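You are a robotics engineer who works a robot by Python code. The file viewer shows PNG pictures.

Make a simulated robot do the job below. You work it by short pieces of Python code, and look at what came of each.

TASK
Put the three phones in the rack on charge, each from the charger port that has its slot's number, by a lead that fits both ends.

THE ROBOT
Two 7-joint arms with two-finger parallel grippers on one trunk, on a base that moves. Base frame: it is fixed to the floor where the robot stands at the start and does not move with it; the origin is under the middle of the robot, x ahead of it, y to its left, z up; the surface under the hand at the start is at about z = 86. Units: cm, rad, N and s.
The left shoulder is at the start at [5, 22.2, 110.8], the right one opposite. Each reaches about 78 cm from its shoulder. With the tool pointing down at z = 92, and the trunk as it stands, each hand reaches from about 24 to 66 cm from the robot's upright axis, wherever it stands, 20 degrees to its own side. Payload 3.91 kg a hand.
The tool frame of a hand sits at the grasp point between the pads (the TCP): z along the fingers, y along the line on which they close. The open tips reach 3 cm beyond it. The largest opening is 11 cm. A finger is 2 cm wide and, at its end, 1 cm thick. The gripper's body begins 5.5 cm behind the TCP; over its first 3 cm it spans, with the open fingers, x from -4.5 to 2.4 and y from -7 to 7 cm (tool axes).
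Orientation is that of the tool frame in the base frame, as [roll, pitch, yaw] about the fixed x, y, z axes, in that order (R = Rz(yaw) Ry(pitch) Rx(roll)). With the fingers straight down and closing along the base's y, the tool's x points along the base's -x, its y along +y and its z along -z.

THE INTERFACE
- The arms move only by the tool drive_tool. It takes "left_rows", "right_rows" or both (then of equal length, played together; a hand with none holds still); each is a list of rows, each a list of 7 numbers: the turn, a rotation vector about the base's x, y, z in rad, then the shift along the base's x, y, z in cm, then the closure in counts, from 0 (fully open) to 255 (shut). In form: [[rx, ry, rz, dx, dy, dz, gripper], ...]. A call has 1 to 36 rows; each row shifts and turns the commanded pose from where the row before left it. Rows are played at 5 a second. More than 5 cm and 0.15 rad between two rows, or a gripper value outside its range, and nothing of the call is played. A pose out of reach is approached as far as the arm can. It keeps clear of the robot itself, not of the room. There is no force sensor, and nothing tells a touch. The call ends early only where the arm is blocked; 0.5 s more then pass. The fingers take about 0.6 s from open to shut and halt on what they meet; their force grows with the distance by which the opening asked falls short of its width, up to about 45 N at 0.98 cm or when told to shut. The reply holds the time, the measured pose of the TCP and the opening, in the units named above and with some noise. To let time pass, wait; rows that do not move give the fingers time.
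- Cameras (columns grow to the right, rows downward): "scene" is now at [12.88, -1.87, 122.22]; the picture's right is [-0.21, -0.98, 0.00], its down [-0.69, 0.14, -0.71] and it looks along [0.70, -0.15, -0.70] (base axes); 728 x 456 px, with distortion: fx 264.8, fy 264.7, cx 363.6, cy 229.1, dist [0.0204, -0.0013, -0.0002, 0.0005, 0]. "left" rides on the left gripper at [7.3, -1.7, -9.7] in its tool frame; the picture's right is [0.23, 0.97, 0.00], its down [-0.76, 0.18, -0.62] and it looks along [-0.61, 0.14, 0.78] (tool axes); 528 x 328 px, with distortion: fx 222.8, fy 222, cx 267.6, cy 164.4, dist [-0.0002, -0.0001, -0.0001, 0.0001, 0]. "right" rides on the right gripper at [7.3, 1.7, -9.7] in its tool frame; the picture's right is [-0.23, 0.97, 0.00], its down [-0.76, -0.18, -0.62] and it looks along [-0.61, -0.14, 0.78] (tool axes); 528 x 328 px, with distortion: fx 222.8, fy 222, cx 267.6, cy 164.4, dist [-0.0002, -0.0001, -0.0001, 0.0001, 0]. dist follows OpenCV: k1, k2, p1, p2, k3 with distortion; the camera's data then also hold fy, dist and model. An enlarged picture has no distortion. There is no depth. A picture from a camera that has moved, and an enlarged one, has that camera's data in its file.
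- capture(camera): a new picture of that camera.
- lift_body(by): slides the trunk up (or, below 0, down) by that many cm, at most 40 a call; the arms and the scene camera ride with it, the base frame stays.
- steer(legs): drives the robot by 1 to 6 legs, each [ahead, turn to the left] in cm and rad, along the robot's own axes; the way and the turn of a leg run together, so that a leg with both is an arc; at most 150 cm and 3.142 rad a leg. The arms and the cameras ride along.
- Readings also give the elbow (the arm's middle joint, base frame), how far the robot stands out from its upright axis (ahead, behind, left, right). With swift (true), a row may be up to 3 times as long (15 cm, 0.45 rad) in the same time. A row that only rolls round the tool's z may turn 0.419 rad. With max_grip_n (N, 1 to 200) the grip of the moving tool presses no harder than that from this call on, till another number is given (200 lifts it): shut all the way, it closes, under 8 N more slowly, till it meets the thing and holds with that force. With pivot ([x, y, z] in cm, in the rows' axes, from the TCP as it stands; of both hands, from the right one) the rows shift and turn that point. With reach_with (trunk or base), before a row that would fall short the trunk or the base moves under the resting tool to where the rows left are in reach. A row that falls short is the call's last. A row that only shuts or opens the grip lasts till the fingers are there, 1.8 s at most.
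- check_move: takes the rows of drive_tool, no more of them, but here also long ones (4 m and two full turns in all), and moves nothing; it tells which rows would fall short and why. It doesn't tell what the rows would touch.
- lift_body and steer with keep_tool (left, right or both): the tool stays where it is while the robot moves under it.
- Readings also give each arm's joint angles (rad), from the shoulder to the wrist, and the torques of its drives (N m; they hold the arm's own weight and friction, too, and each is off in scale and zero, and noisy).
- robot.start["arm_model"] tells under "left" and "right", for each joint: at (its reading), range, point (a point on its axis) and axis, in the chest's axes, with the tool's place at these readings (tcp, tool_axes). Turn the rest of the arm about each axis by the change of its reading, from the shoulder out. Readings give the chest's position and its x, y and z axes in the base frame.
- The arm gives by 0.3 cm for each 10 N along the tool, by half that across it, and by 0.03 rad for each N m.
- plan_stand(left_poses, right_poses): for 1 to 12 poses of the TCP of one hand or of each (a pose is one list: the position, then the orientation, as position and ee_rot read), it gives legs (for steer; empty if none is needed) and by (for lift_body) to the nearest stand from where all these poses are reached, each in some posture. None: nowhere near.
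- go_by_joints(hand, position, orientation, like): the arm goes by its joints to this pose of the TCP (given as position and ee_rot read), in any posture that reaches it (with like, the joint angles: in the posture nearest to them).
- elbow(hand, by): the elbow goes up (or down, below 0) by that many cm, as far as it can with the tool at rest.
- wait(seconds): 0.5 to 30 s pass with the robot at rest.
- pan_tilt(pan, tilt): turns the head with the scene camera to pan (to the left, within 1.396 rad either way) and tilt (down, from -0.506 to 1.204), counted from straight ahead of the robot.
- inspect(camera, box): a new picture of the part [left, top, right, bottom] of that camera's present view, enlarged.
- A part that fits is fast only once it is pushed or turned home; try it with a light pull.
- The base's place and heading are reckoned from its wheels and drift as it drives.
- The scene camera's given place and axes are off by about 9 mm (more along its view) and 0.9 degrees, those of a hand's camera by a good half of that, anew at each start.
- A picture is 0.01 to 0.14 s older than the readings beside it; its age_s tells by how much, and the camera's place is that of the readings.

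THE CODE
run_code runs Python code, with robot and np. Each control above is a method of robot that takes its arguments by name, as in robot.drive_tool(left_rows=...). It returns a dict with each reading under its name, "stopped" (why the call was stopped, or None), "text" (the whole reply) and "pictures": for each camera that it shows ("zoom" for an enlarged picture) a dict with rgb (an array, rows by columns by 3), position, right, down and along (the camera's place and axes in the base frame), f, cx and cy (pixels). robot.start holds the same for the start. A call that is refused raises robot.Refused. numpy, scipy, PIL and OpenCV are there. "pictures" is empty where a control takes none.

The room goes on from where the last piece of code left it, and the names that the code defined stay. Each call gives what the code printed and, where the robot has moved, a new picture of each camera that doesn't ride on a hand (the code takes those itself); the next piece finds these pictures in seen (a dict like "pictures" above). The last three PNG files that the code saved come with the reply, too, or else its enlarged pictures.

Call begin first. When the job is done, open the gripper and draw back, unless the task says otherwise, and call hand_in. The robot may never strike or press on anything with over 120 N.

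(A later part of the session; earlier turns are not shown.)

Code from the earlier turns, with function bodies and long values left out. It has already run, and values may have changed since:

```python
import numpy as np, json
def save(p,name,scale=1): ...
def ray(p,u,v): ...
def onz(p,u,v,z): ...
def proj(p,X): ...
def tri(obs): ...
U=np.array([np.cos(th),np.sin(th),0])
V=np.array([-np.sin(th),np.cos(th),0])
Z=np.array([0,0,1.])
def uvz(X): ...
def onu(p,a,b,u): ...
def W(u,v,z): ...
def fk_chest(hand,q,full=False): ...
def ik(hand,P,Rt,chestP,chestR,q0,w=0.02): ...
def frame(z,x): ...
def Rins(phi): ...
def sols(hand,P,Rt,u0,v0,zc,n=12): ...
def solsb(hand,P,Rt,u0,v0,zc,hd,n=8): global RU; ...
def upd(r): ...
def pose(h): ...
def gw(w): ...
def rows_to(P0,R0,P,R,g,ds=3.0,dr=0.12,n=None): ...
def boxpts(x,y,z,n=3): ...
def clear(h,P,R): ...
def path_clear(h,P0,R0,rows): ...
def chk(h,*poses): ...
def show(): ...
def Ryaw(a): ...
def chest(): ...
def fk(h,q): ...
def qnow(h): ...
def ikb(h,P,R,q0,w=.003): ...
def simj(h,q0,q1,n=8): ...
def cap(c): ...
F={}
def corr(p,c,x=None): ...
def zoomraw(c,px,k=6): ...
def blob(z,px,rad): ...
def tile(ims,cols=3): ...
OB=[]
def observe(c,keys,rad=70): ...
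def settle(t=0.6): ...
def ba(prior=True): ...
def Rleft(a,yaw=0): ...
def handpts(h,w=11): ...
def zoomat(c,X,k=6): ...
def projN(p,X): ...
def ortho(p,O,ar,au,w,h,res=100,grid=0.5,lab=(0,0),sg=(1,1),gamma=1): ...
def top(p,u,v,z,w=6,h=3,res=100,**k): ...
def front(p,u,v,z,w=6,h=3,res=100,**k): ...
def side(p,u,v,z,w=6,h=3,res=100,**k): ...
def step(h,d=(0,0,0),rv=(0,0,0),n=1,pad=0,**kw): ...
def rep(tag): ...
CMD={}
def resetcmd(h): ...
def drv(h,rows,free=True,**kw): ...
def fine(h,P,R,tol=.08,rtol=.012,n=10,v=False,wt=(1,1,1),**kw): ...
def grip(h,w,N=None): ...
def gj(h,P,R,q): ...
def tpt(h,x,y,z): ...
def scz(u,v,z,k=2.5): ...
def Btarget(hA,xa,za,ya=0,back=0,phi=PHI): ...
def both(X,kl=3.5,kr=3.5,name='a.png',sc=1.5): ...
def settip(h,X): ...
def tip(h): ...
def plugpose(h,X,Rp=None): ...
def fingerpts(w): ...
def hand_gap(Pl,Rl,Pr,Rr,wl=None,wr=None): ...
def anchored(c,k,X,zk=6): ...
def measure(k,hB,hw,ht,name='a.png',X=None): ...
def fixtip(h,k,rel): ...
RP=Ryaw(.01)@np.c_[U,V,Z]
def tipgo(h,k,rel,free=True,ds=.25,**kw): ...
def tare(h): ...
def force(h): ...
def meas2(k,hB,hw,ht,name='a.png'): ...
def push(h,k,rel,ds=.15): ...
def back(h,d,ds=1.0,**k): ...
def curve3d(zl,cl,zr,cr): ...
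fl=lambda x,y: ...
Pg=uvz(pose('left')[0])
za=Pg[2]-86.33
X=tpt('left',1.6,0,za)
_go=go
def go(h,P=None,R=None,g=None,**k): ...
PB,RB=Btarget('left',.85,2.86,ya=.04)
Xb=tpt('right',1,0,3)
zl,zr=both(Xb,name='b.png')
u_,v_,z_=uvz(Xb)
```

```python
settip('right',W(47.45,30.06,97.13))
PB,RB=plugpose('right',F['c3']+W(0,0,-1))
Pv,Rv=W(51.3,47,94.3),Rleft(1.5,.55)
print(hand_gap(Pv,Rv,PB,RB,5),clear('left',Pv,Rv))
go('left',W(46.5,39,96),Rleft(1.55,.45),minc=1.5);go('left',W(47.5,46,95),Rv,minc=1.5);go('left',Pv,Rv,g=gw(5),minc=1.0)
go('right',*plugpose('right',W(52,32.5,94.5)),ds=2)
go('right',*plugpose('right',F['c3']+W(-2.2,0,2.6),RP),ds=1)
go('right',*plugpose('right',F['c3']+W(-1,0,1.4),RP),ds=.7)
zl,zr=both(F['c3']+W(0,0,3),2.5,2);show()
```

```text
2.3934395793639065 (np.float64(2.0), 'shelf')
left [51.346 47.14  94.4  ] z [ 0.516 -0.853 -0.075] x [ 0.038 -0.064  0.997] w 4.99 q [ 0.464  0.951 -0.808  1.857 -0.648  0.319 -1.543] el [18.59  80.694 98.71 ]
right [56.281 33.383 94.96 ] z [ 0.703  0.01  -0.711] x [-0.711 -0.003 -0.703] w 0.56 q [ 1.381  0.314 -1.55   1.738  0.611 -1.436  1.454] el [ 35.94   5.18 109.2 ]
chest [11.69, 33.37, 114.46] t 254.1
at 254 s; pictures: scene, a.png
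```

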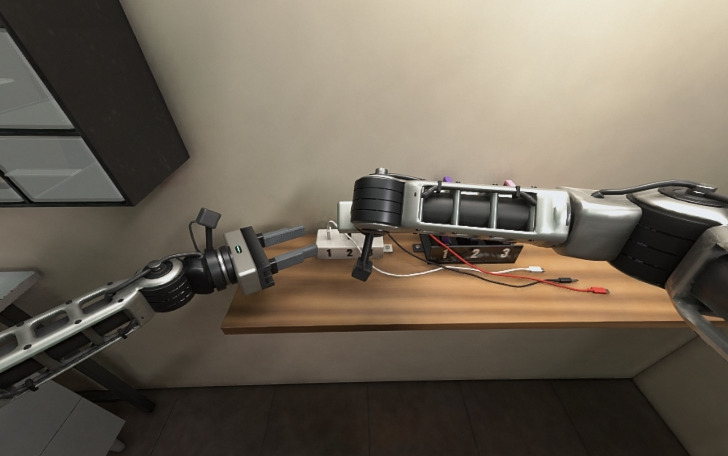

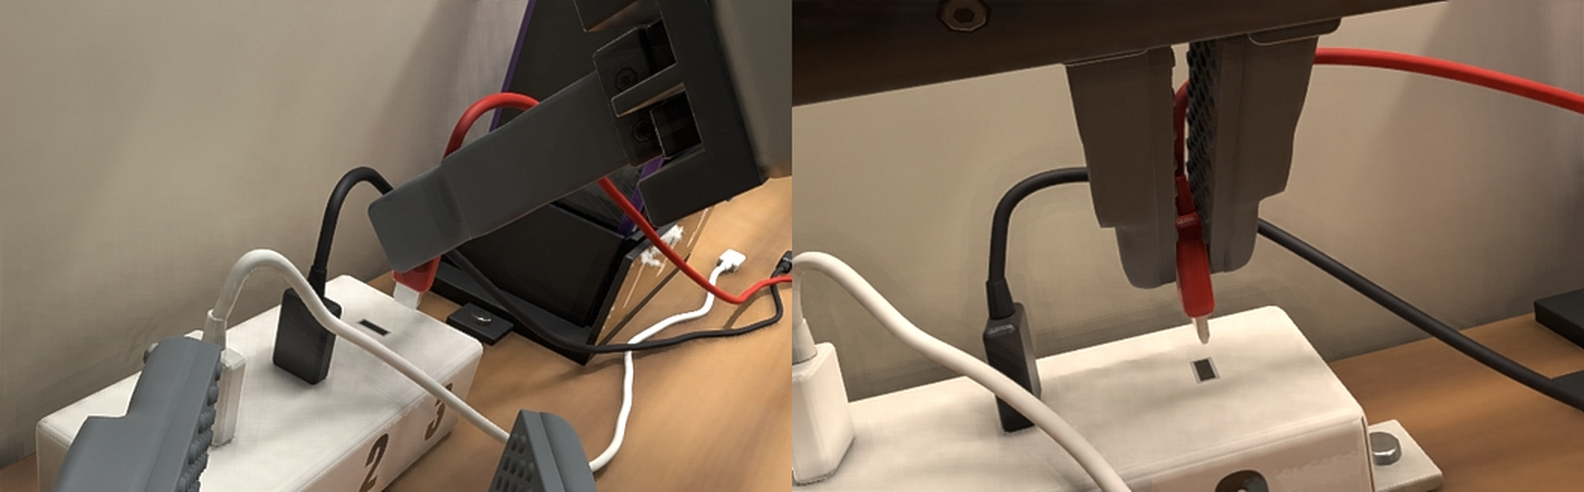

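```python
go('right',*plugpose('right',F['c3']+W(0,0,.8),RP),ds=.5)
go('right',*plugpose('right',F['c3']+W(0,0,.7),RP),ds=.5)
zA,zB=measure('c3','right',.42,.125)
```

```text
left anchor shift [-0.089  0.066 -0.196]
right anchor shift [-0.023  0.053 -0.056]
model tip rel [0.035 0.01  0.636] camA rel [-10.672  22.652  12.479] camB rel [-13.893   1.479   7.148]
at 256 s; pictures: scene, a.png
```

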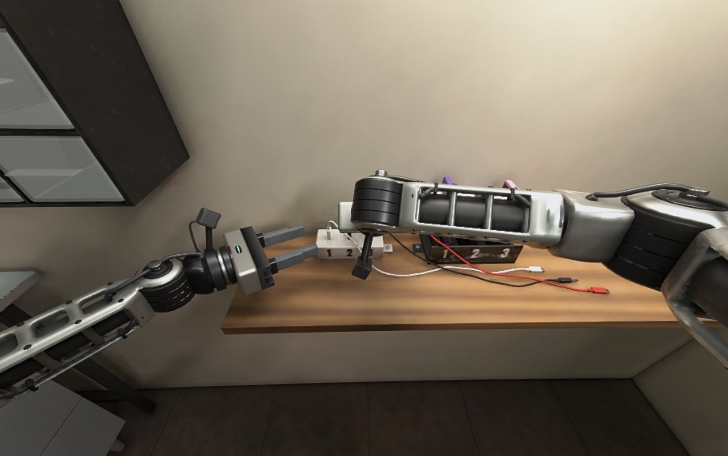

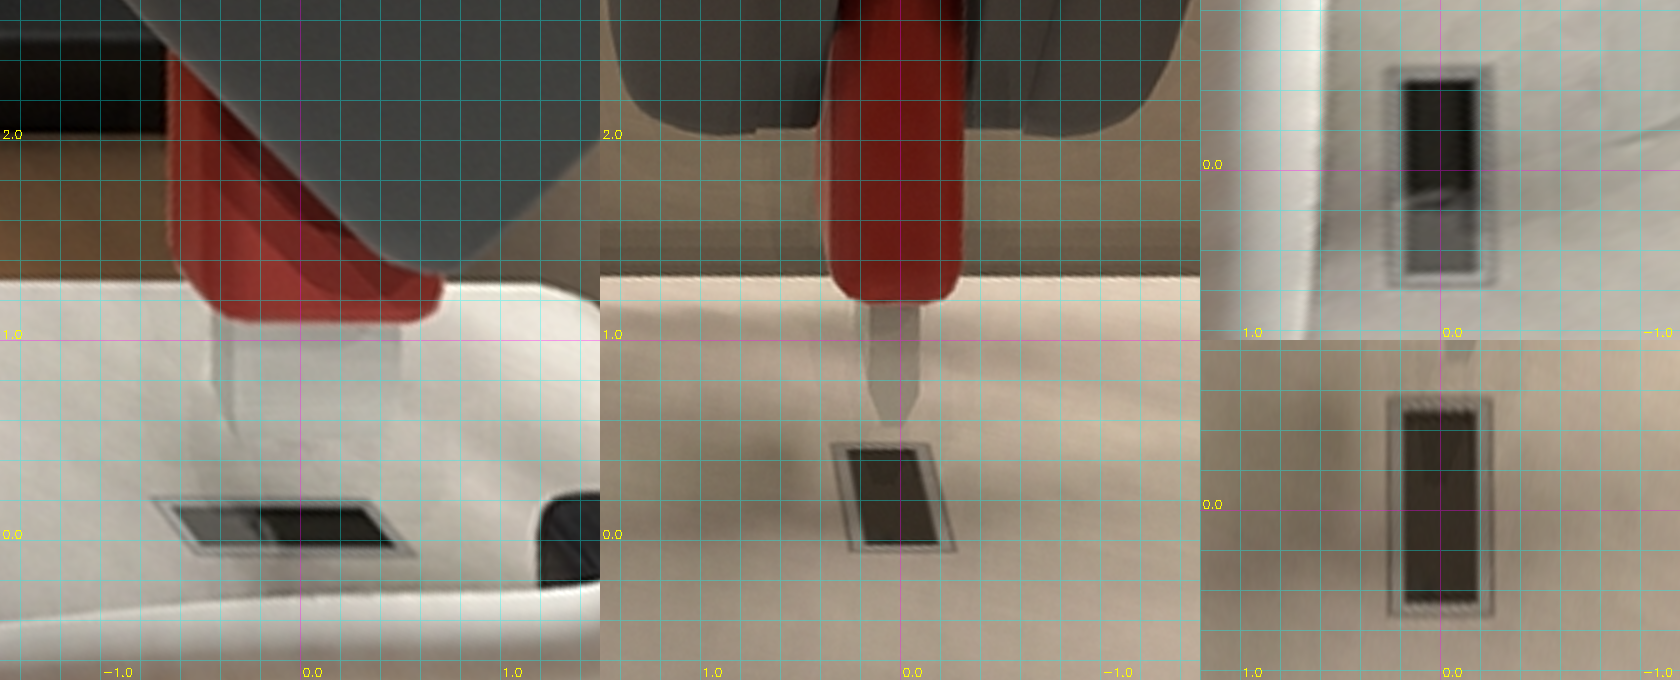

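```python
fixtip('right','c3',(.09,.03,.55));ANC={'left':W(-.089,.066,-.196),'right':W(-.023,.053,-.056)}
for zz in(.4,.25): tipgo('right','c3',(0,-.03,zz))
tare('right')
for zz in(-.25,-.5):
    f=push('right','c3',(0,-.03,zz))
    if f[2]>6: break
meas2('c3','right',.42,.125)
```

```text
tip [0.02  0.105 0.35 ] cmd [ 0.   -0.03  0.4 ] rot err [ 0.001 -0.002  0.001] tq [11.8, -1.0, 5.42, 0.73, -0.75, 0.14, -0.04]
tip [ 0.17  -0.084  0.32 ] cmd [ 0.   -0.03  0.25] rot err [ 0.001 -0.002  0.001] tq [11.69, 0.08, 5.4, 1.23, -0.8, 0.24, -0.01]
cmd [ 0.   -0.03 -0.25] tip [-0.025  0.052 -0.083] F [1.  2.1 4. ]
cmd [ 0.   -0.03 -0.5 ] tip [-0.026  0.062 -0.131] F [-0.5 -0.   6.8]
model tip rel [-0.026  0.062 -0.131]
at 259 s; pictures: scene, a.png
```

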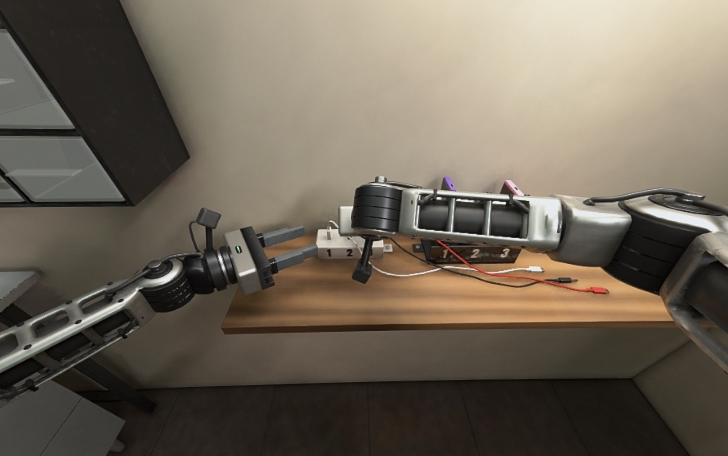

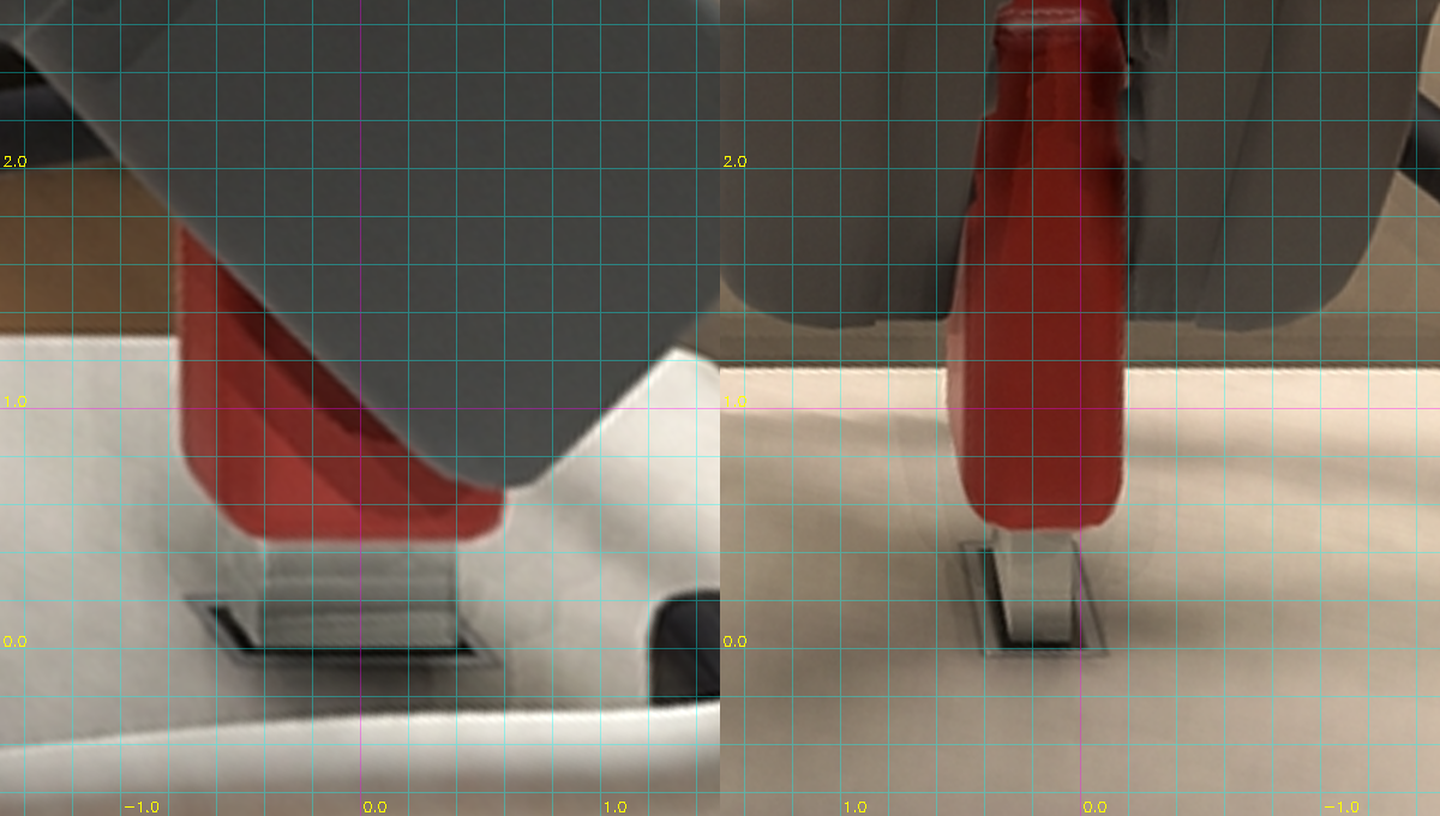

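```python
def home(h,k,uv,z0,hw,ht,Fmax=14,zmin=-1.8,pull=2.5):
    zz=z0
    while zz>zmin:
        f=push(h,k,(*uv,zz));zz-=.22
        if f[2]>Fmax: break
    meas2(k,h,hw,ht)
def pulltest(h,k,uv,hw,ht,pull=2.5):
    zt=uvz(tip(h)-F[k])[2]
    for zz in(zt-.35,zt-.1,zt+.05,zt+.2):
        f=push(h,k,(*uv,zz),ds=.25)
        if f[2]<-pull: break
    meas2(k,h,hw,ht,name='b.png')
home('right','c3',(-.02,.03),-.75,.42,.125)
```

```text
cmd [-0.02  0.03 -0.75] tip [ 0.029  0.158 -0.389] F [2.5 0.4 6.9]
cmd [-0.02  0.03 -0.97] tip [ 0.048  0.158 -0.343] F [ 0.8 -0.4 10. ]
cmd [-0.02  0.03 -1.19] tip [-0.065  0.075 -0.536] F [ 0.8 -0.1  8.4]
cmd [-0.02  0.03 -1.41] tip [-0.078  0.077 -0.553] F [ 1.8 -0.4 11.7]
cmd [-0.02  0.03 -1.63] tip [-0.071  0.066 -0.557] F [ 0.3 -1.5 16.7]
model tip rel [-0.071  0.066 -0.557]
at 263 s; pictures: scene, a.png
```

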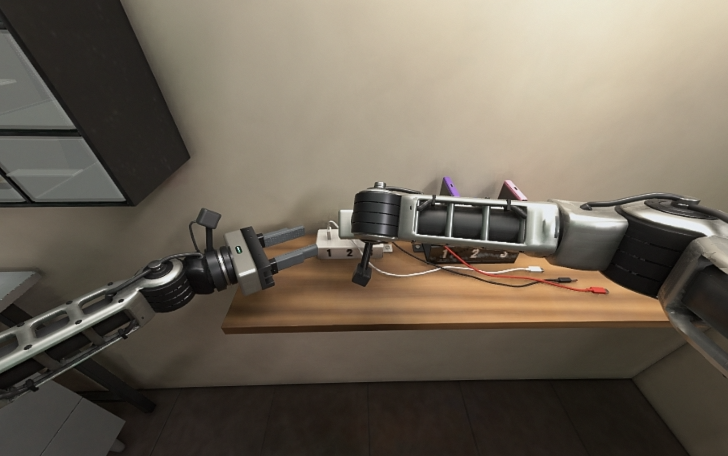

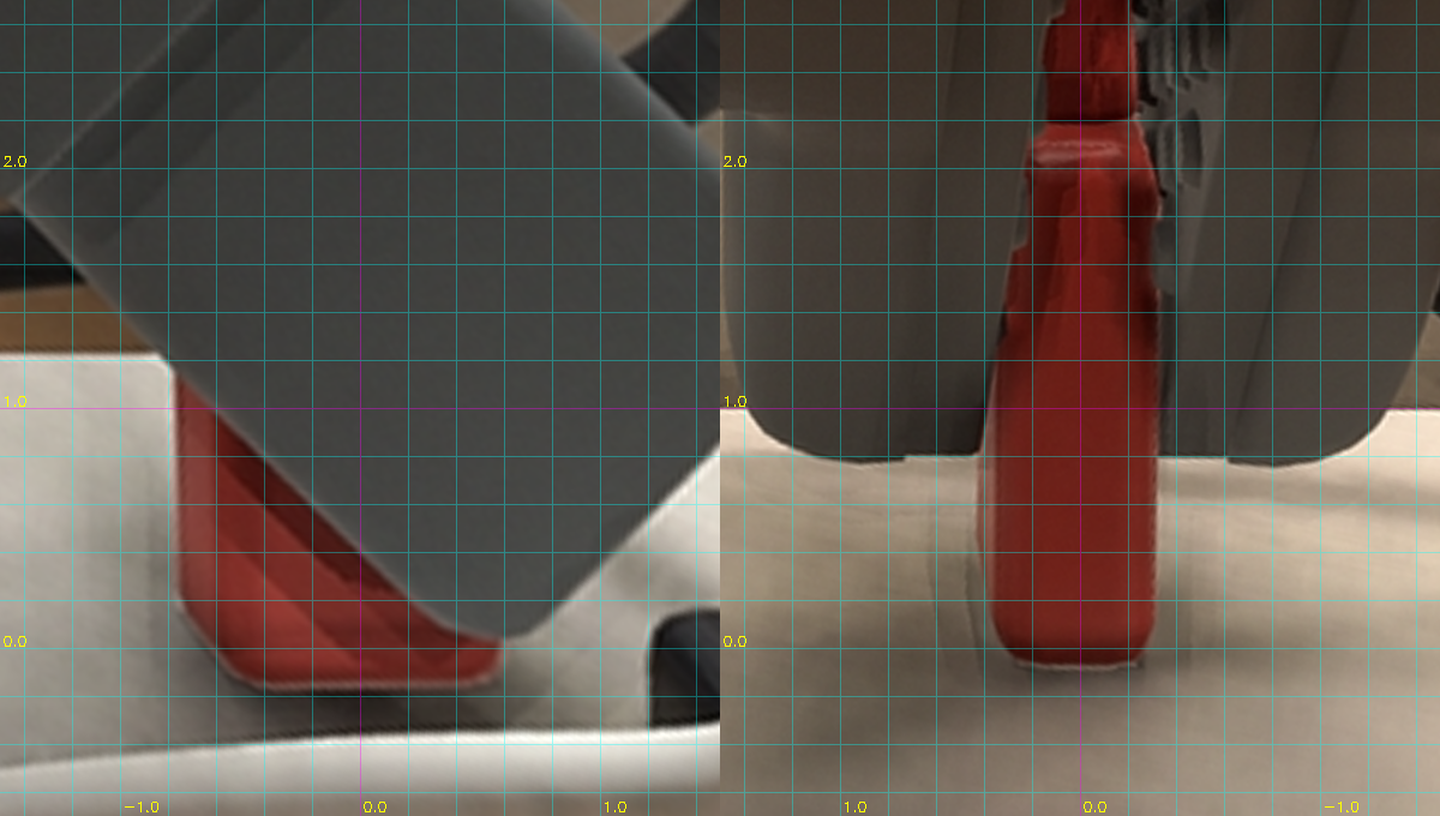

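```python
pulltest('right','c3',(-.05,.05),.42,.125)
ok=uvz(tip('right')-F['c3'])[2]<-.45;print(ok)
push('right','c3',(-.05,.05,-.9),ds=.25)
if ok:
    grip('right',1.8)
    back('right',5,minc=-9)
    zl,zr=both(F['c3']+W(0,1.5,1.5),4,2.5)
    go('right',W(46,27,103),Rins(.7));go('right',W(42,8,106),Ryaw(.4)@Rins(.55))
    save(scz(52,16,88,2),'c.png',1.5);show()
```

```text
cmd [-0.05   0.05  -0.907] tip [-0.067  0.07  -0.55 ] F [ 1.  -0.2  6.8]
cmd [-0.05   0.05  -0.657] tip [-0.062  0.072 -0.552] F [2.9 0.8 2. ]
cmd [-0.05   0.05  -0.507] tip [-0.082  0.078 -0.544] F [ 2.6 -1.5 -3.6]
model tip rel [-0.082  0.078 -0.544]
True
cmd [-0.05  0.05 -0.9 ] tip [-0.075  0.083 -0.544] F [ 3.1 -2.5  0.8]
right width 1.85
left [51.336 47.096 94.26 ] z [ 0.518 -0.852 -0.073] x [ 0.038 -0.062  0.997] w 4.99 q [ 0.475  0.956 -0.824  1.857 -0.618  0.314 -1.566] el [18.702 80.701 98.83 ]
right [ 41.882   7.931 105.84 ] z [ 0.479  0.206 -0.853] x [-0.787 -0.329 -0.522] w 1.85 q [ 1.44   1.412 -1.115  2.3    1.524 -1.337  0.492] el [ 13.94  -16.294 114.7  ]
chest [11.63, 33.51, 114.43] t 272.0
at 272 s; pictures: scene, b.png, a.png, c.png
```

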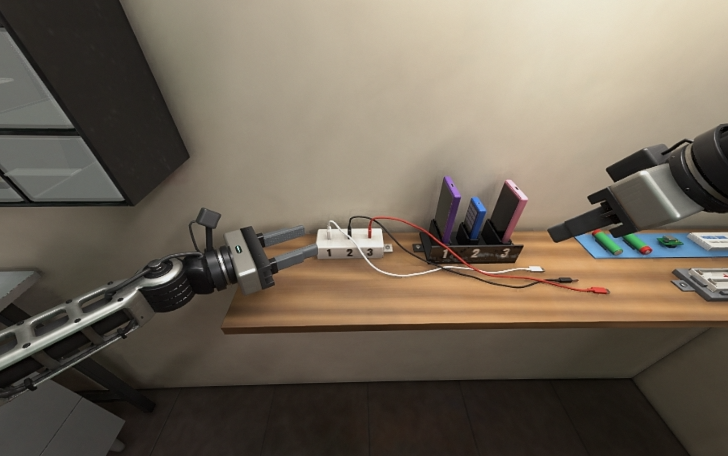

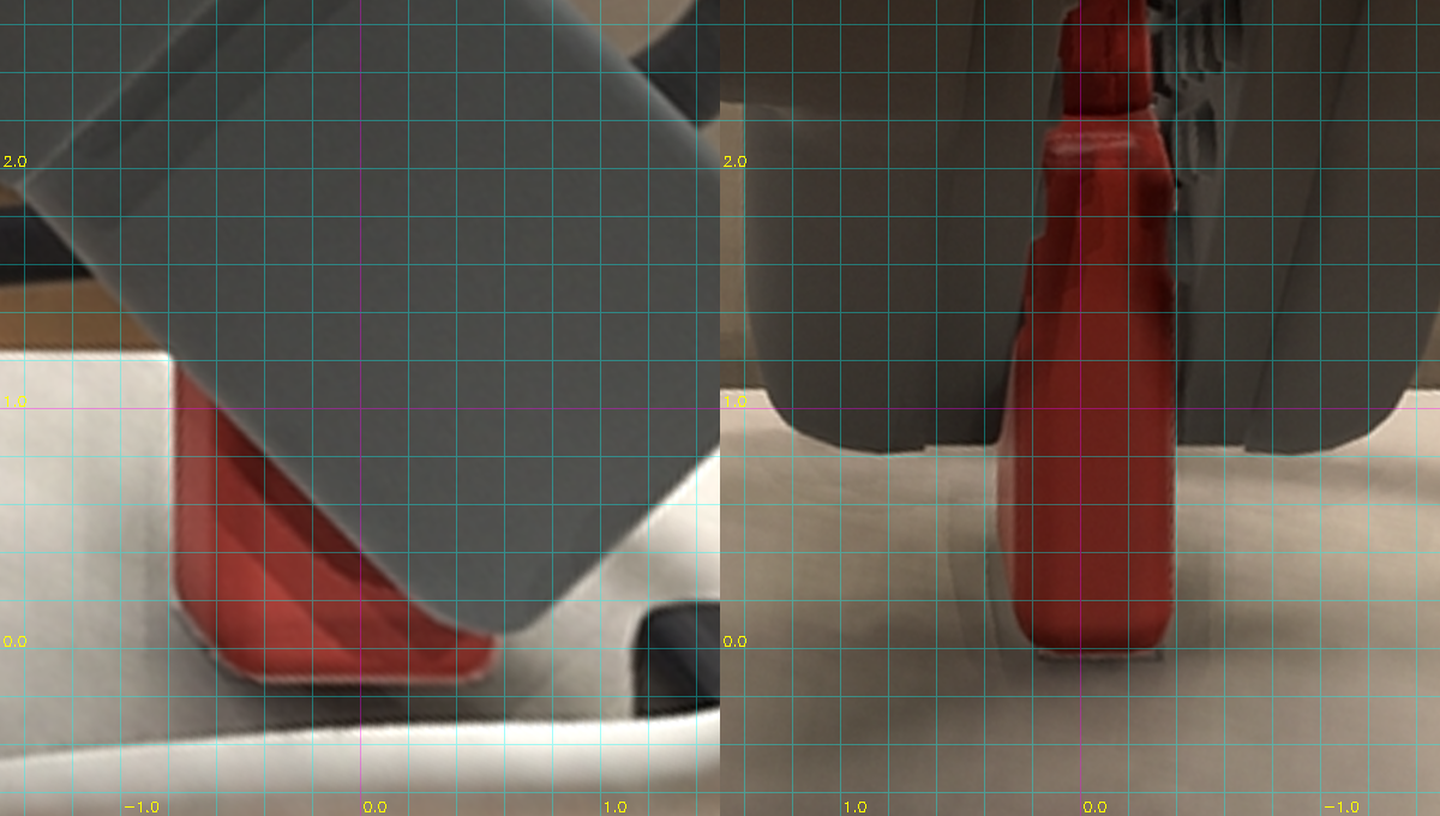

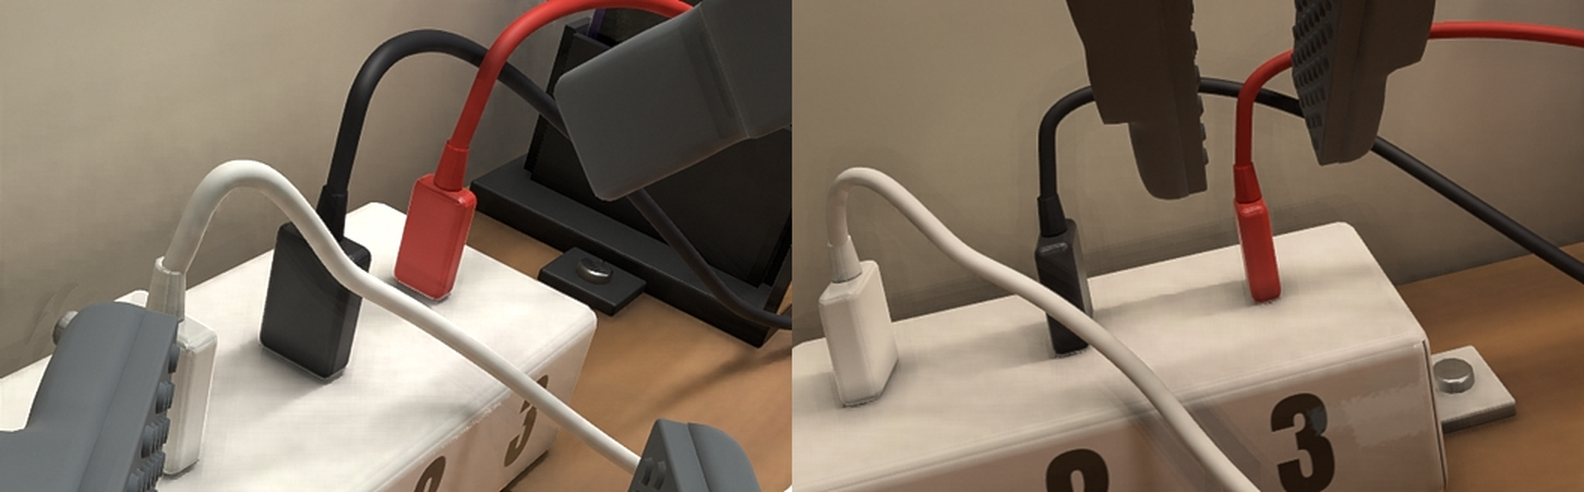

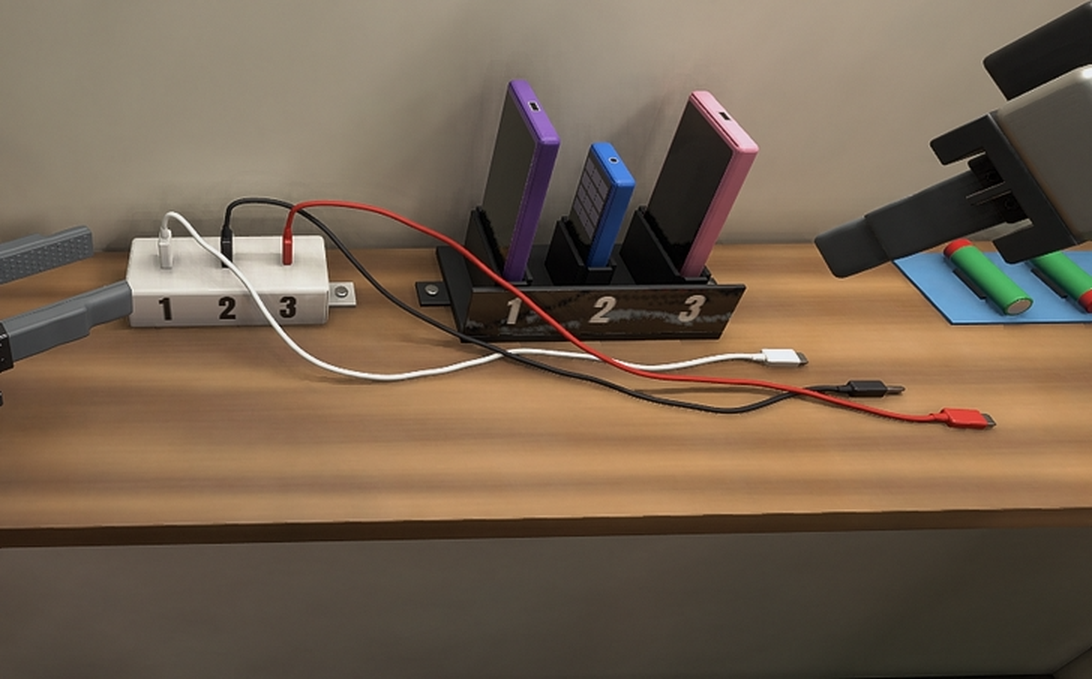

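```python
def Rright(a,yaw=0): return Ryaw(yaw)@frame(np.sin(a)*V-np.cos(a)*Z,np.cos(a)*V+np.sin(a)*Z)
tests={'Rpick r':('right',W(46.5,-11,89),Rright(0)),'Rpick w':('right',W(52,-2,89),Rright(0,.35)),
'Rho':('right',W(45,3,99),Rright(np.pi/2)),'Rho w':('right',W(45,11,99),Rright(np.pi/2)),'Rview':('right',W(52,3,106),Rright(1.5,-.5)),
'LHO':('left',W(41,6,105),Rins(.785)),'LHO w':('left',W(41,14,105),Rins(.785)),'Lins3':('left',W(57.3,6.4,104),Rins(.785)),'Lins1':('left',W(57.3,18.5,105),Rins(.785))}
for st in [(-3,8,119,0)]:
  print(st)
  for k,(h,P,Rt) in tests.items():
    for s in solsb(h,P,Rt,*st)[:3]: print('   ',k,round(s[0],2),s[1],s[2])
w1=(W(46,47,96),Rleft(1.5,.55));w2=(W(40,44,104),Rleft(1.0,.2));w3=(W(38,44,110),Rleft(.9,.1))
chk('left',w1,w2,w3)
```

```text
(-3, 8, 119, 0)
    Rpick r 0.73 [ 1.485  0.641 -1.807  1.48  -1.616  1.278 -0.717] [ 26.881 -30.454 116.388]
    Rpick r 0.61 [ 1.342  0.655 -1.591  1.48  -1.739  1.396 -0.73 ] [ 26.15  -30.777 113.336]
    Rpick r 0.58 [ 1.308  0.655 -1.541  1.48  -1.767  1.423 -0.735] [ 25.974 -30.774 112.627]
    Rpick w 0.67 [ 1.463  0.272 -1.786  1.053 -1.541  1.307 -1.132] [ 30.973 -20.331 115.445]
    Rpick w 0.66 [ 1.506  0.261 -1.872  1.053 -1.466  1.264 -1.135] [ 31.14  -20.058 116.506]
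    Rpick w 0.63 [ 1.39   0.282 -1.642  1.053 -1.663  1.38  -1.134] [ 30.638 -20.587 113.637]
    Rho 1.08 [ 1.048  0.717 -1.433  1.395 -0.132  0.902 -1.92 ] [ 22.696 -32.291 107.401]
    Rho 1.08 [ 0.906  0.689 -1.204  1.395 -0.353  0.93  -1.779] [ 21.451 -31.708 104.673]
    Rho 1.05 [ 0.84   0.666 -1.092  1.395 -0.461  0.953 -1.712] [ 20.847 -31.21  103.329]
    Rho w 0.94 [ 1.055  0.539 -1.443  1.373 -0.162  0.747 -1.901] [ 25.223 -27.791 106.119]
    Rho w 0.92 [ 0.943  0.517 -1.262  1.373 -0.387  0.775 -1.759] [ 24.047 -27.285 103.746]
    Rho w 0.88 [ 0.834  0.477 -1.08   1.373 -0.607  0.826 -1.627] [ 22.811 -26.314 101.391]
    Rview 0.86 [ 1.041  0.766 -1.22   1.657 -0.654  0.257 -1.3  ] [ 21.974 -33.496 108.095]
    Rview 0.86 [ 0.974  0.745 -1.123  1.657 -0.845  0.294 -1.153] [ 21.579 -33.077 106.733]
    Rview 0.86 [ 1.164  0.79  -1.393  1.657 -0.215  0.216 -1.666] [ 22.662 -33.969 110.488]
    LHO 0.51 [ 2.04   0.107 -1.998  1.991 -2.061  1.306 -1.122] [ 28.939  31.598 131.737]
    LHO 0.42 [ 1.724  0.201 -1.725  1.991  0.894 -1.587  1.834] [ 31.256  34.241 123.216]
    LHO 0.3 [ 1.56   0.215 -1.58   1.991 -2.359  1.711 -1.42 ] [ 31.504  34.609 118.648]
    LHO w 0.32 [ 1.944  0.435 -1.95   2.194 -2.209  1.379 -1.245] [ 28.132  41.092 128.423]
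    LHO w 0.32 [ 1.667  0.498 -1.685  2.194  0.822 -1.58   1.729] [ 28.993  42.692 121.388]
    LHO w 0.28 [ 1.434  0.498 -1.46   2.194 -2.433  1.727 -1.565] [ 28.869  42.701 115.516]
    Lins3 0.54 [ 1.6    0.143 -1.664  1.352 -2.29   1.256 -1.777] [ 31.735  32.509 119.677]
    Lins3 0.54 [ 1.46   0.143 -1.467  1.352  0.705 -1.357  1.259] [ 31.584  32.488 115.911]
    Lins3 0.53 [ 1.681  0.131 -1.78   1.352  0.934 -1.191  1.42 ] [ 31.628  32.177 121.863]
    Lins1 0.83 [ 1.643  0.512 -1.688  1.61   0.884 -1.177  1.279] [ 28.867  43.068 120.719]
    Lins1 0.69 [ 1.426  0.506 -1.392  1.61   0.746 -1.32   1.137] [ 28.756  42.923 115.447]
    Lins1 0.67 [ 1.391  0.5   -1.344  1.61   0.722 -1.341  1.113] [ 28.702  42.771 114.602]
clear (np.float64(2.8), 'shelf') clear (np.float64(5.0), 'cab') clear (np.float64(5.2), 'cab') every row is in reach
at 272 s; pictures: scene
```

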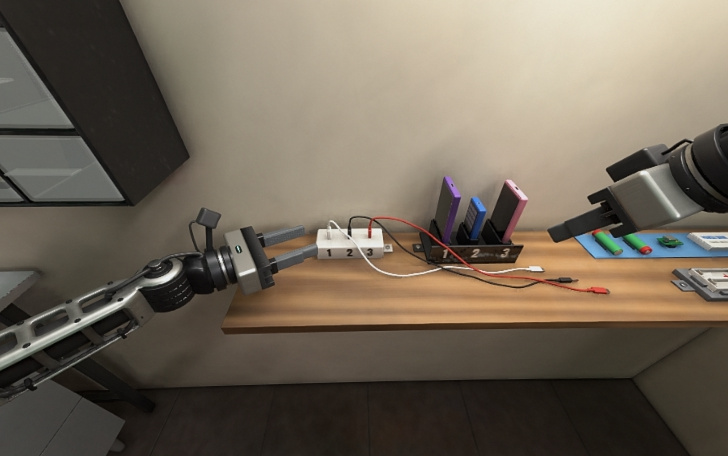

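```python
go('left',*w1,g=gw(3),minc=1);go('left',*w2,minc=2);go('left',*w3,minc=2)
go('right',W(42,10,109),Ryaw(.4)@Rins(.5))
upd(robot.lift_body(by=4.5));show()
r=upd(robot.steer(legs=[[-5.7,0],[0,-1.555],[27.4,0],[0,1.571]]))
x,y,h=r['robot x, y, heading']; print(uvz(np.array([x,y,0])),h);settle();show()
for hh in('left','right'): resetcmd(hh)
```

```text
left [ 38.024  43.94  114.7  ] z [ 0.079 -0.782 -0.618] x [ 0.064 -0.615  0.786] w 2.95 q [ 1.606  1.157 -1.326  2.257 -1.056  0.923 -0.407] el [ 22.899  83.719 120.31 ]
right [ 41.954   9.968 113.48 ] z [ 0.44   0.187 -0.878] x [-0.81  -0.339 -0.479] w 1.85 q [ 1.496  1.272 -1.045  2.258  1.574 -1.513  0.574] el [ 18.01 -15.09 119.52]
chest [11.63, 33.37, 119.24] t 278.2
[-3.07  7.77  0.  ] -0.273
left [ 31.259  16.166 114.61 ] z [ 0.073 -0.782 -0.618] x [ 0.059 -0.616  0.786] w 2.95 q [ 1.606  1.157 -1.323  2.258 -1.056  0.925 -0.405] el [ 16.641  55.68  120.01 ]
right [ 35.077 -17.69  113.39 ] z [ 0.442  0.187 -0.877] x [-0.81  -0.337 -0.48 ] w 1.85 q [ 1.494  1.274 -1.042  2.257  1.58  -1.511  0.564] el [ 10.747 -42.977 119.59 ]
chest [-1.3, 8.4, 119.11] t 289.0
at 289 s; pictures: scene
```

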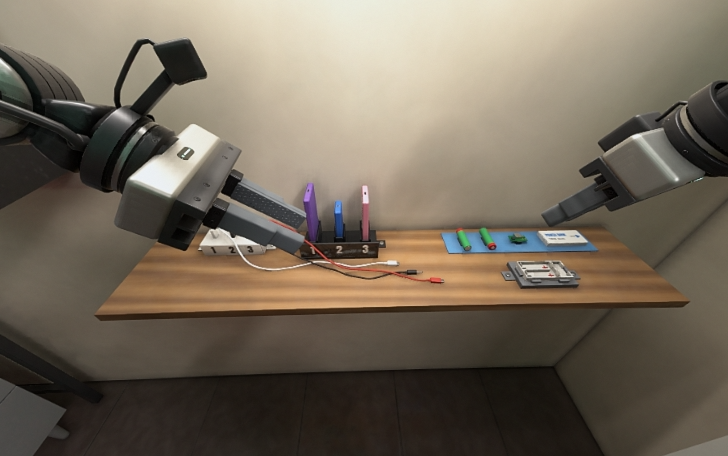

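```python
PLt,RLt=W(42,26,112),Ryaw(-.3)@Rins(.55)
qL,e1,e2=ikb('left',PLt,RLt,[1.6,.8,-1.4,2.0,1.1,-1.4,1.0]);print(qL,e1,e2);simj('left',qnow('left'),qL)
PRt,RRt=W(42,-12,108),Rright(.7)
qR,e1,e2=ikb('right',PRt,RRt,[1.5,.9,-1.5,1.8,-.9,1.0,-1.0]);print(qR,e1,e2);simj('right',qnow('right'),qR)
```

```text
[ 1.643  1.027 -1.315  2.144  1.362 -1.452  0.849] 1.6330938491003936e-05 3.6602974605799597e-06
   [ 31.416  16.253 114.607] [ 0.072 -0.783 -0.618] (np.float64(21.8), 'ph1')
   [ 31.456  12.471 121.859] [ 0.054 -0.967 -0.25 ] (np.float64(23.7), 'wall')
   [ 34.638  12.004 128.423] [ 0.203 -0.976  0.082] (np.float64(19.5), 'wall')
   [ 40.045  14.08  131.669] [ 0.469 -0.85   0.239] (np.float64(17.1), 'wall')
   [ 45.483  17.406 130.314] [ 0.736 -0.659  0.154] (np.float64(16.7), 'wall')
   [ 48.452  20.78  124.979] [ 0.874 -0.464 -0.141] (np.float64(15.8), 'wall')
   [ 47.294  23.599 117.911] [ 0.796 -0.299 -0.527] (np.float64(15.1), 'wall')
   [ 41.997  25.999 112.   ] [ 0.499 -0.154 -0.853] (np.float64(18.0), 'wall')
[ 1.614  1.025 -1.517  1.674 -0.957  1.257 -1.016] 1.01192780645523e-05 2.900618216745197e-06
   [ 35.127 -17.693 113.384] [ 0.441  0.188 -0.877] (np.float64(24.0), 'wall')
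   [ 44.185 -16.924 118.695] [ 0.787  0.252 -0.563] (np.float64(18.1), 'wall')
   [ 49.295 -15.859 125.367] [ 0.929  0.329 -0.167] (np.float64(16.1), 'wall')
   [ 50.239 -13.124 130.335] [0.857 0.493 0.148] (np.float64(14.3), 'wall')
   [ 48.388  -9.052 130.858] [0.643 0.728 0.236] (np.float64(11.4), 'wall')
   [ 45.67   -5.827 125.933] [0.391 0.92  0.042] (np.float64(11.7), 'wall')
   [ 43.454  -6.283 117.097] [ 0.172  0.919 -0.355] (np.float64(13.2), 'wall')
   [ 41.997 -11.999 108.   ] [ 0.     0.644 -0.765] (np.float64(14.0), 'wall')
at 289 s; pictures: none, as the robot has not moved
```

```python
gj('left',PLt,RLt,qL);gj('right',PRt,RRt,qR);show()
grip('left',8);grip('right',8)
F1=dict(F);OB1=list(OB);OB=[]
F={k:F1[k].copy() for k in('p1','p2','p3')}
ims=[];full=[]
p,i=observe('scene',F.keys(),90);ims+=i
for o in OB: print(o['k'],o['px']-proj(corr(o['z'],'scene'),F[o['k']]))
save(tile(ims,8),'a.png');save(tile([cap('left')['rgb'],cap('right')['rgb']],2),'b.png',1.3)
```

```text
left [ 42.037  26.05  112.01 ] z [ 0.497 -0.156 -0.854] x [-0.816  0.251 -0.521] w 2.95 q [ 1.569  1.018 -1.237  2.14   1.342 -1.484  0.834] el [ 20.452  53.606 119.93 ]
right [ 41.84  -12.098 107.87 ] z [-0.     0.643 -0.765] x [-0.002  0.765  0.643] w 1.85 q [ 1.588  1.021 -1.489  1.67  -0.972  1.265 -1.014] el [ 17.554 -39.393 120.14 ]
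chest [-1.4, 8.52, 119.39] t 297.9
left width 8.03
right width 7.93
p1 [9.087 3.899]
p2 [7.327 4.077]
p3 [7.196 4.49 ]
at 300 s; pictures: scene, a.png, b.png
```

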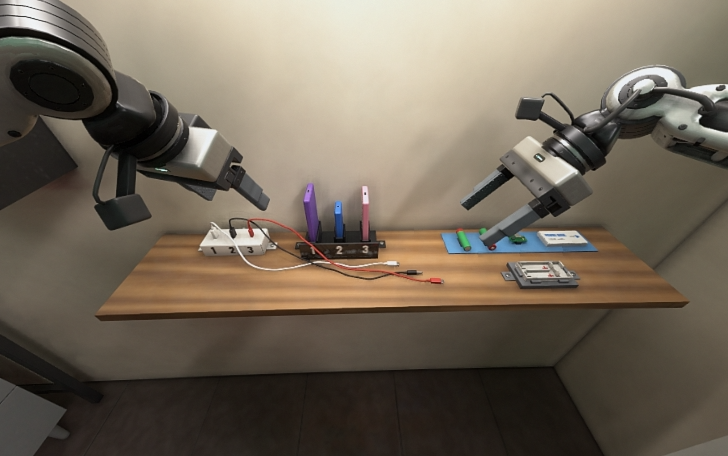

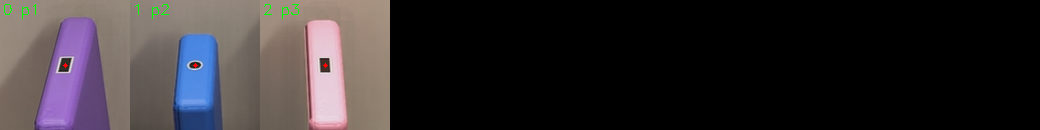

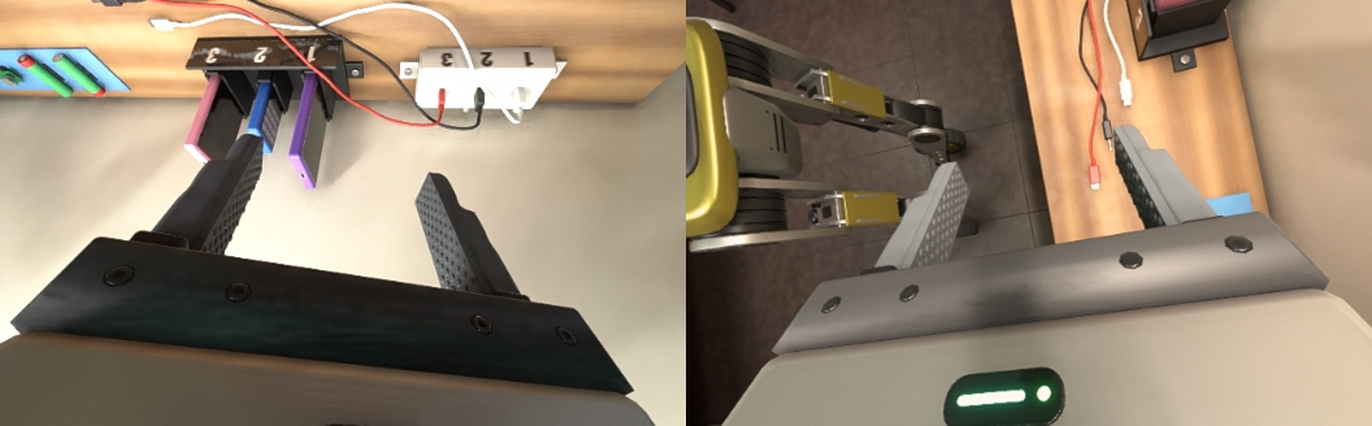

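```python
grip('left',11);grip('right',11)
ims=[];full=[];SV=[]
for P,Rr in[(W(51,16,110),Ryaw(-.2)@Rins(.35)),(W(54,12.5,108),Rins(.75)),(W(53,12,112),Ryaw(.1)@Rins(.05))]:
    go('left',P,Rr,minc=1.5);settle();p,i=observe('left',F.keys(),110);ims+=i;full.append(p['rgb'])
SV=[zoomat('left',F[k],6) for k in F]
go('left',W(44,27,113),Ryaw(-.2)@Rins(.55))
for P,Rr in[(W(50,2,109),Rright(1.45,-.5)),(W(51,9,108),Rright(1.1,-.25)),(W(52,13,111),Rright(.5,-.0))]:
    if hand_gap(*pose('left'),P,Rr)<2: print('gap',hand_gap(*pose('left'),P,Rr));continue
    go('right',P,Rr,minc=1.5);settle();p,i=observe('right',F.keys(),110);ims+=i;full.append(p['rgb'])
save(tile(ims,8),'a.png');save(tile(full,3),'b.png');show()
```

```text
left width 10.99
right width 11.0
left [ 44.011  27.065 112.94 ] z [ 0.514 -0.103 -0.851] x [-0.834  0.172 -0.524] w 10.99 q [ 1.524  0.974 -1.173  2.07   1.285 -1.555  0.871] el [ 21.003  52.63  119.93 ]
right [ 52.183  13.132 110.89 ] z [ 0.001  0.481 -0.877] x [0.004 0.877 0.481] w 11.0 q [ 1.785  0.042 -1.714  0.852 -0.955  1.269 -0.843] el [ 30.256 -14.743 125.92 ]
chest [-1.47, 8.3, 119.87] t 316.5
at 316 s; pictures: scene, a.png, b.png
```

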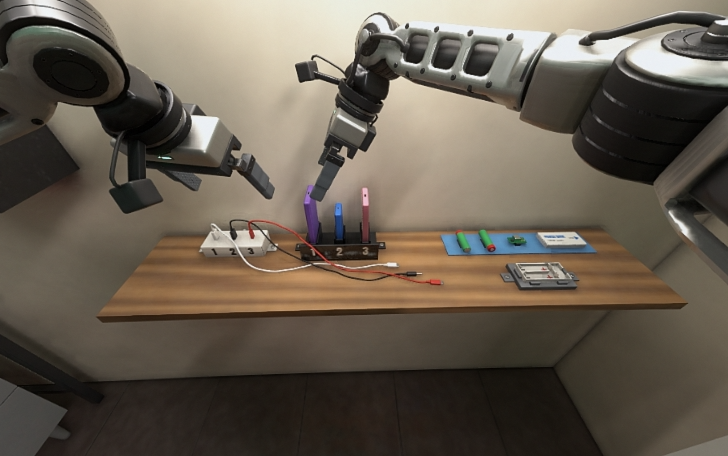

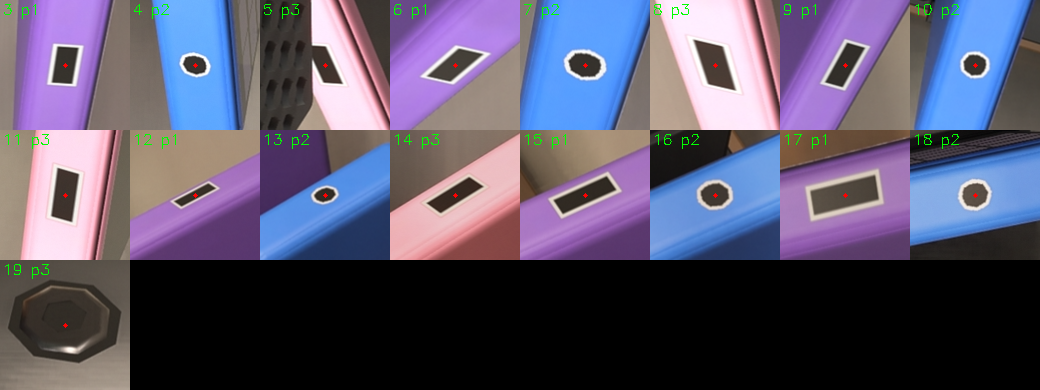

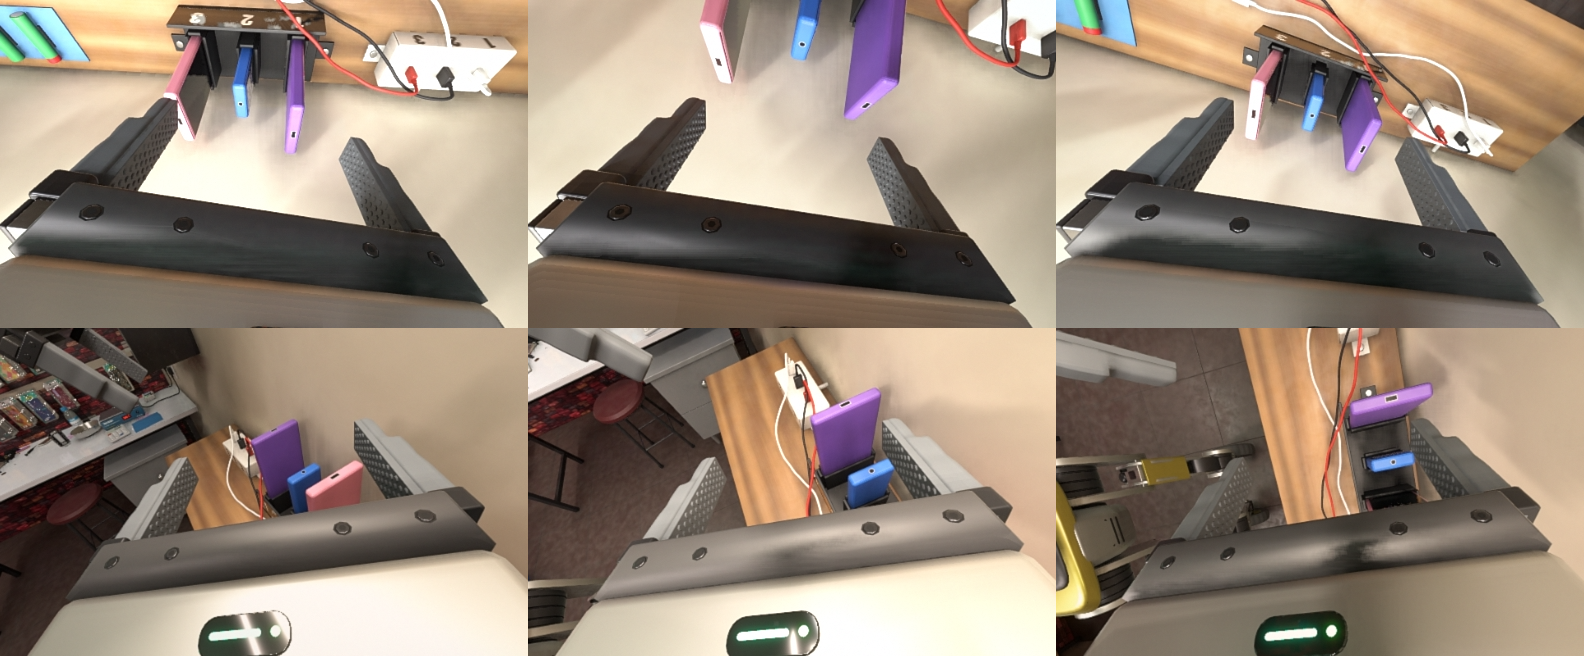

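```python
OB[5]['ok']=OB[19]['ok']=False
for k in F:
    obs=[(corr(o['z'],o['c']),*o['px']) for o in OB if o['ok'] and o['k']==k and o['c']!='scene']
    F[k],e=tri(obs);print(k,uvz(F[k]),uvz(F[k]-F1[k]),e)
i1=[]
for z,k in zip(SV,F):
    b=blob(z,proj(z,F[k]),45);o,d=ray(z,*b[1]);z['position']=z['position']+F[k]-(o+d*((F[k]-o)@d))
    i1.append(ortho(z,F[k],-V,U,2.4,3.6,150,grid=.2,sg=(-1,1)))
save(tile(i1,3),'a.png')
go('right',W(48,0,108),Rright(.5),g=gw(8),minc=1.5);go('right',W(47,-10,96),Rright(.2),minc=1.5);settle()
PL={'w':(52,-1),'b':(48.7,-5.3),'r':(46,-10)}
save(cap('right'),'b.png',1.5)
Z2={k:zoomat('right',W(u,v,86.4),3) for k,(u,v) in PL.items()}
save(tile([top(Z2[k],*PL[k],86.65,8,4) for k in PL],2),'c.png')
```

```text
p1 [ 58.308  18.269 101.81 ] [-0.266 -0.264  0.034] [[-3.4, 0.6], [3.0, 3.8], [-3.3, -0.1], [-0.4, 3.4], [-0.4, -0.3], [-0.2, -5.5]]
p2 [58.316 12.227 97.82 ] [-0.346 -0.231  0.105] [[-3.3, 0.0], [4.9, 3.9], [-2.3, -0.5], [-0.3, 2.8], [-0.3, -1.5], [0.4, -2.0]]
p3 [ 58.351   6.198 101.062] [-0.372 -0.199  0.129] [[4.2, 2.9], [-2.5, -1.7], [0.0, 0.8]]
at 321 s; pictures: scene, a.png, b.png, c.png
```

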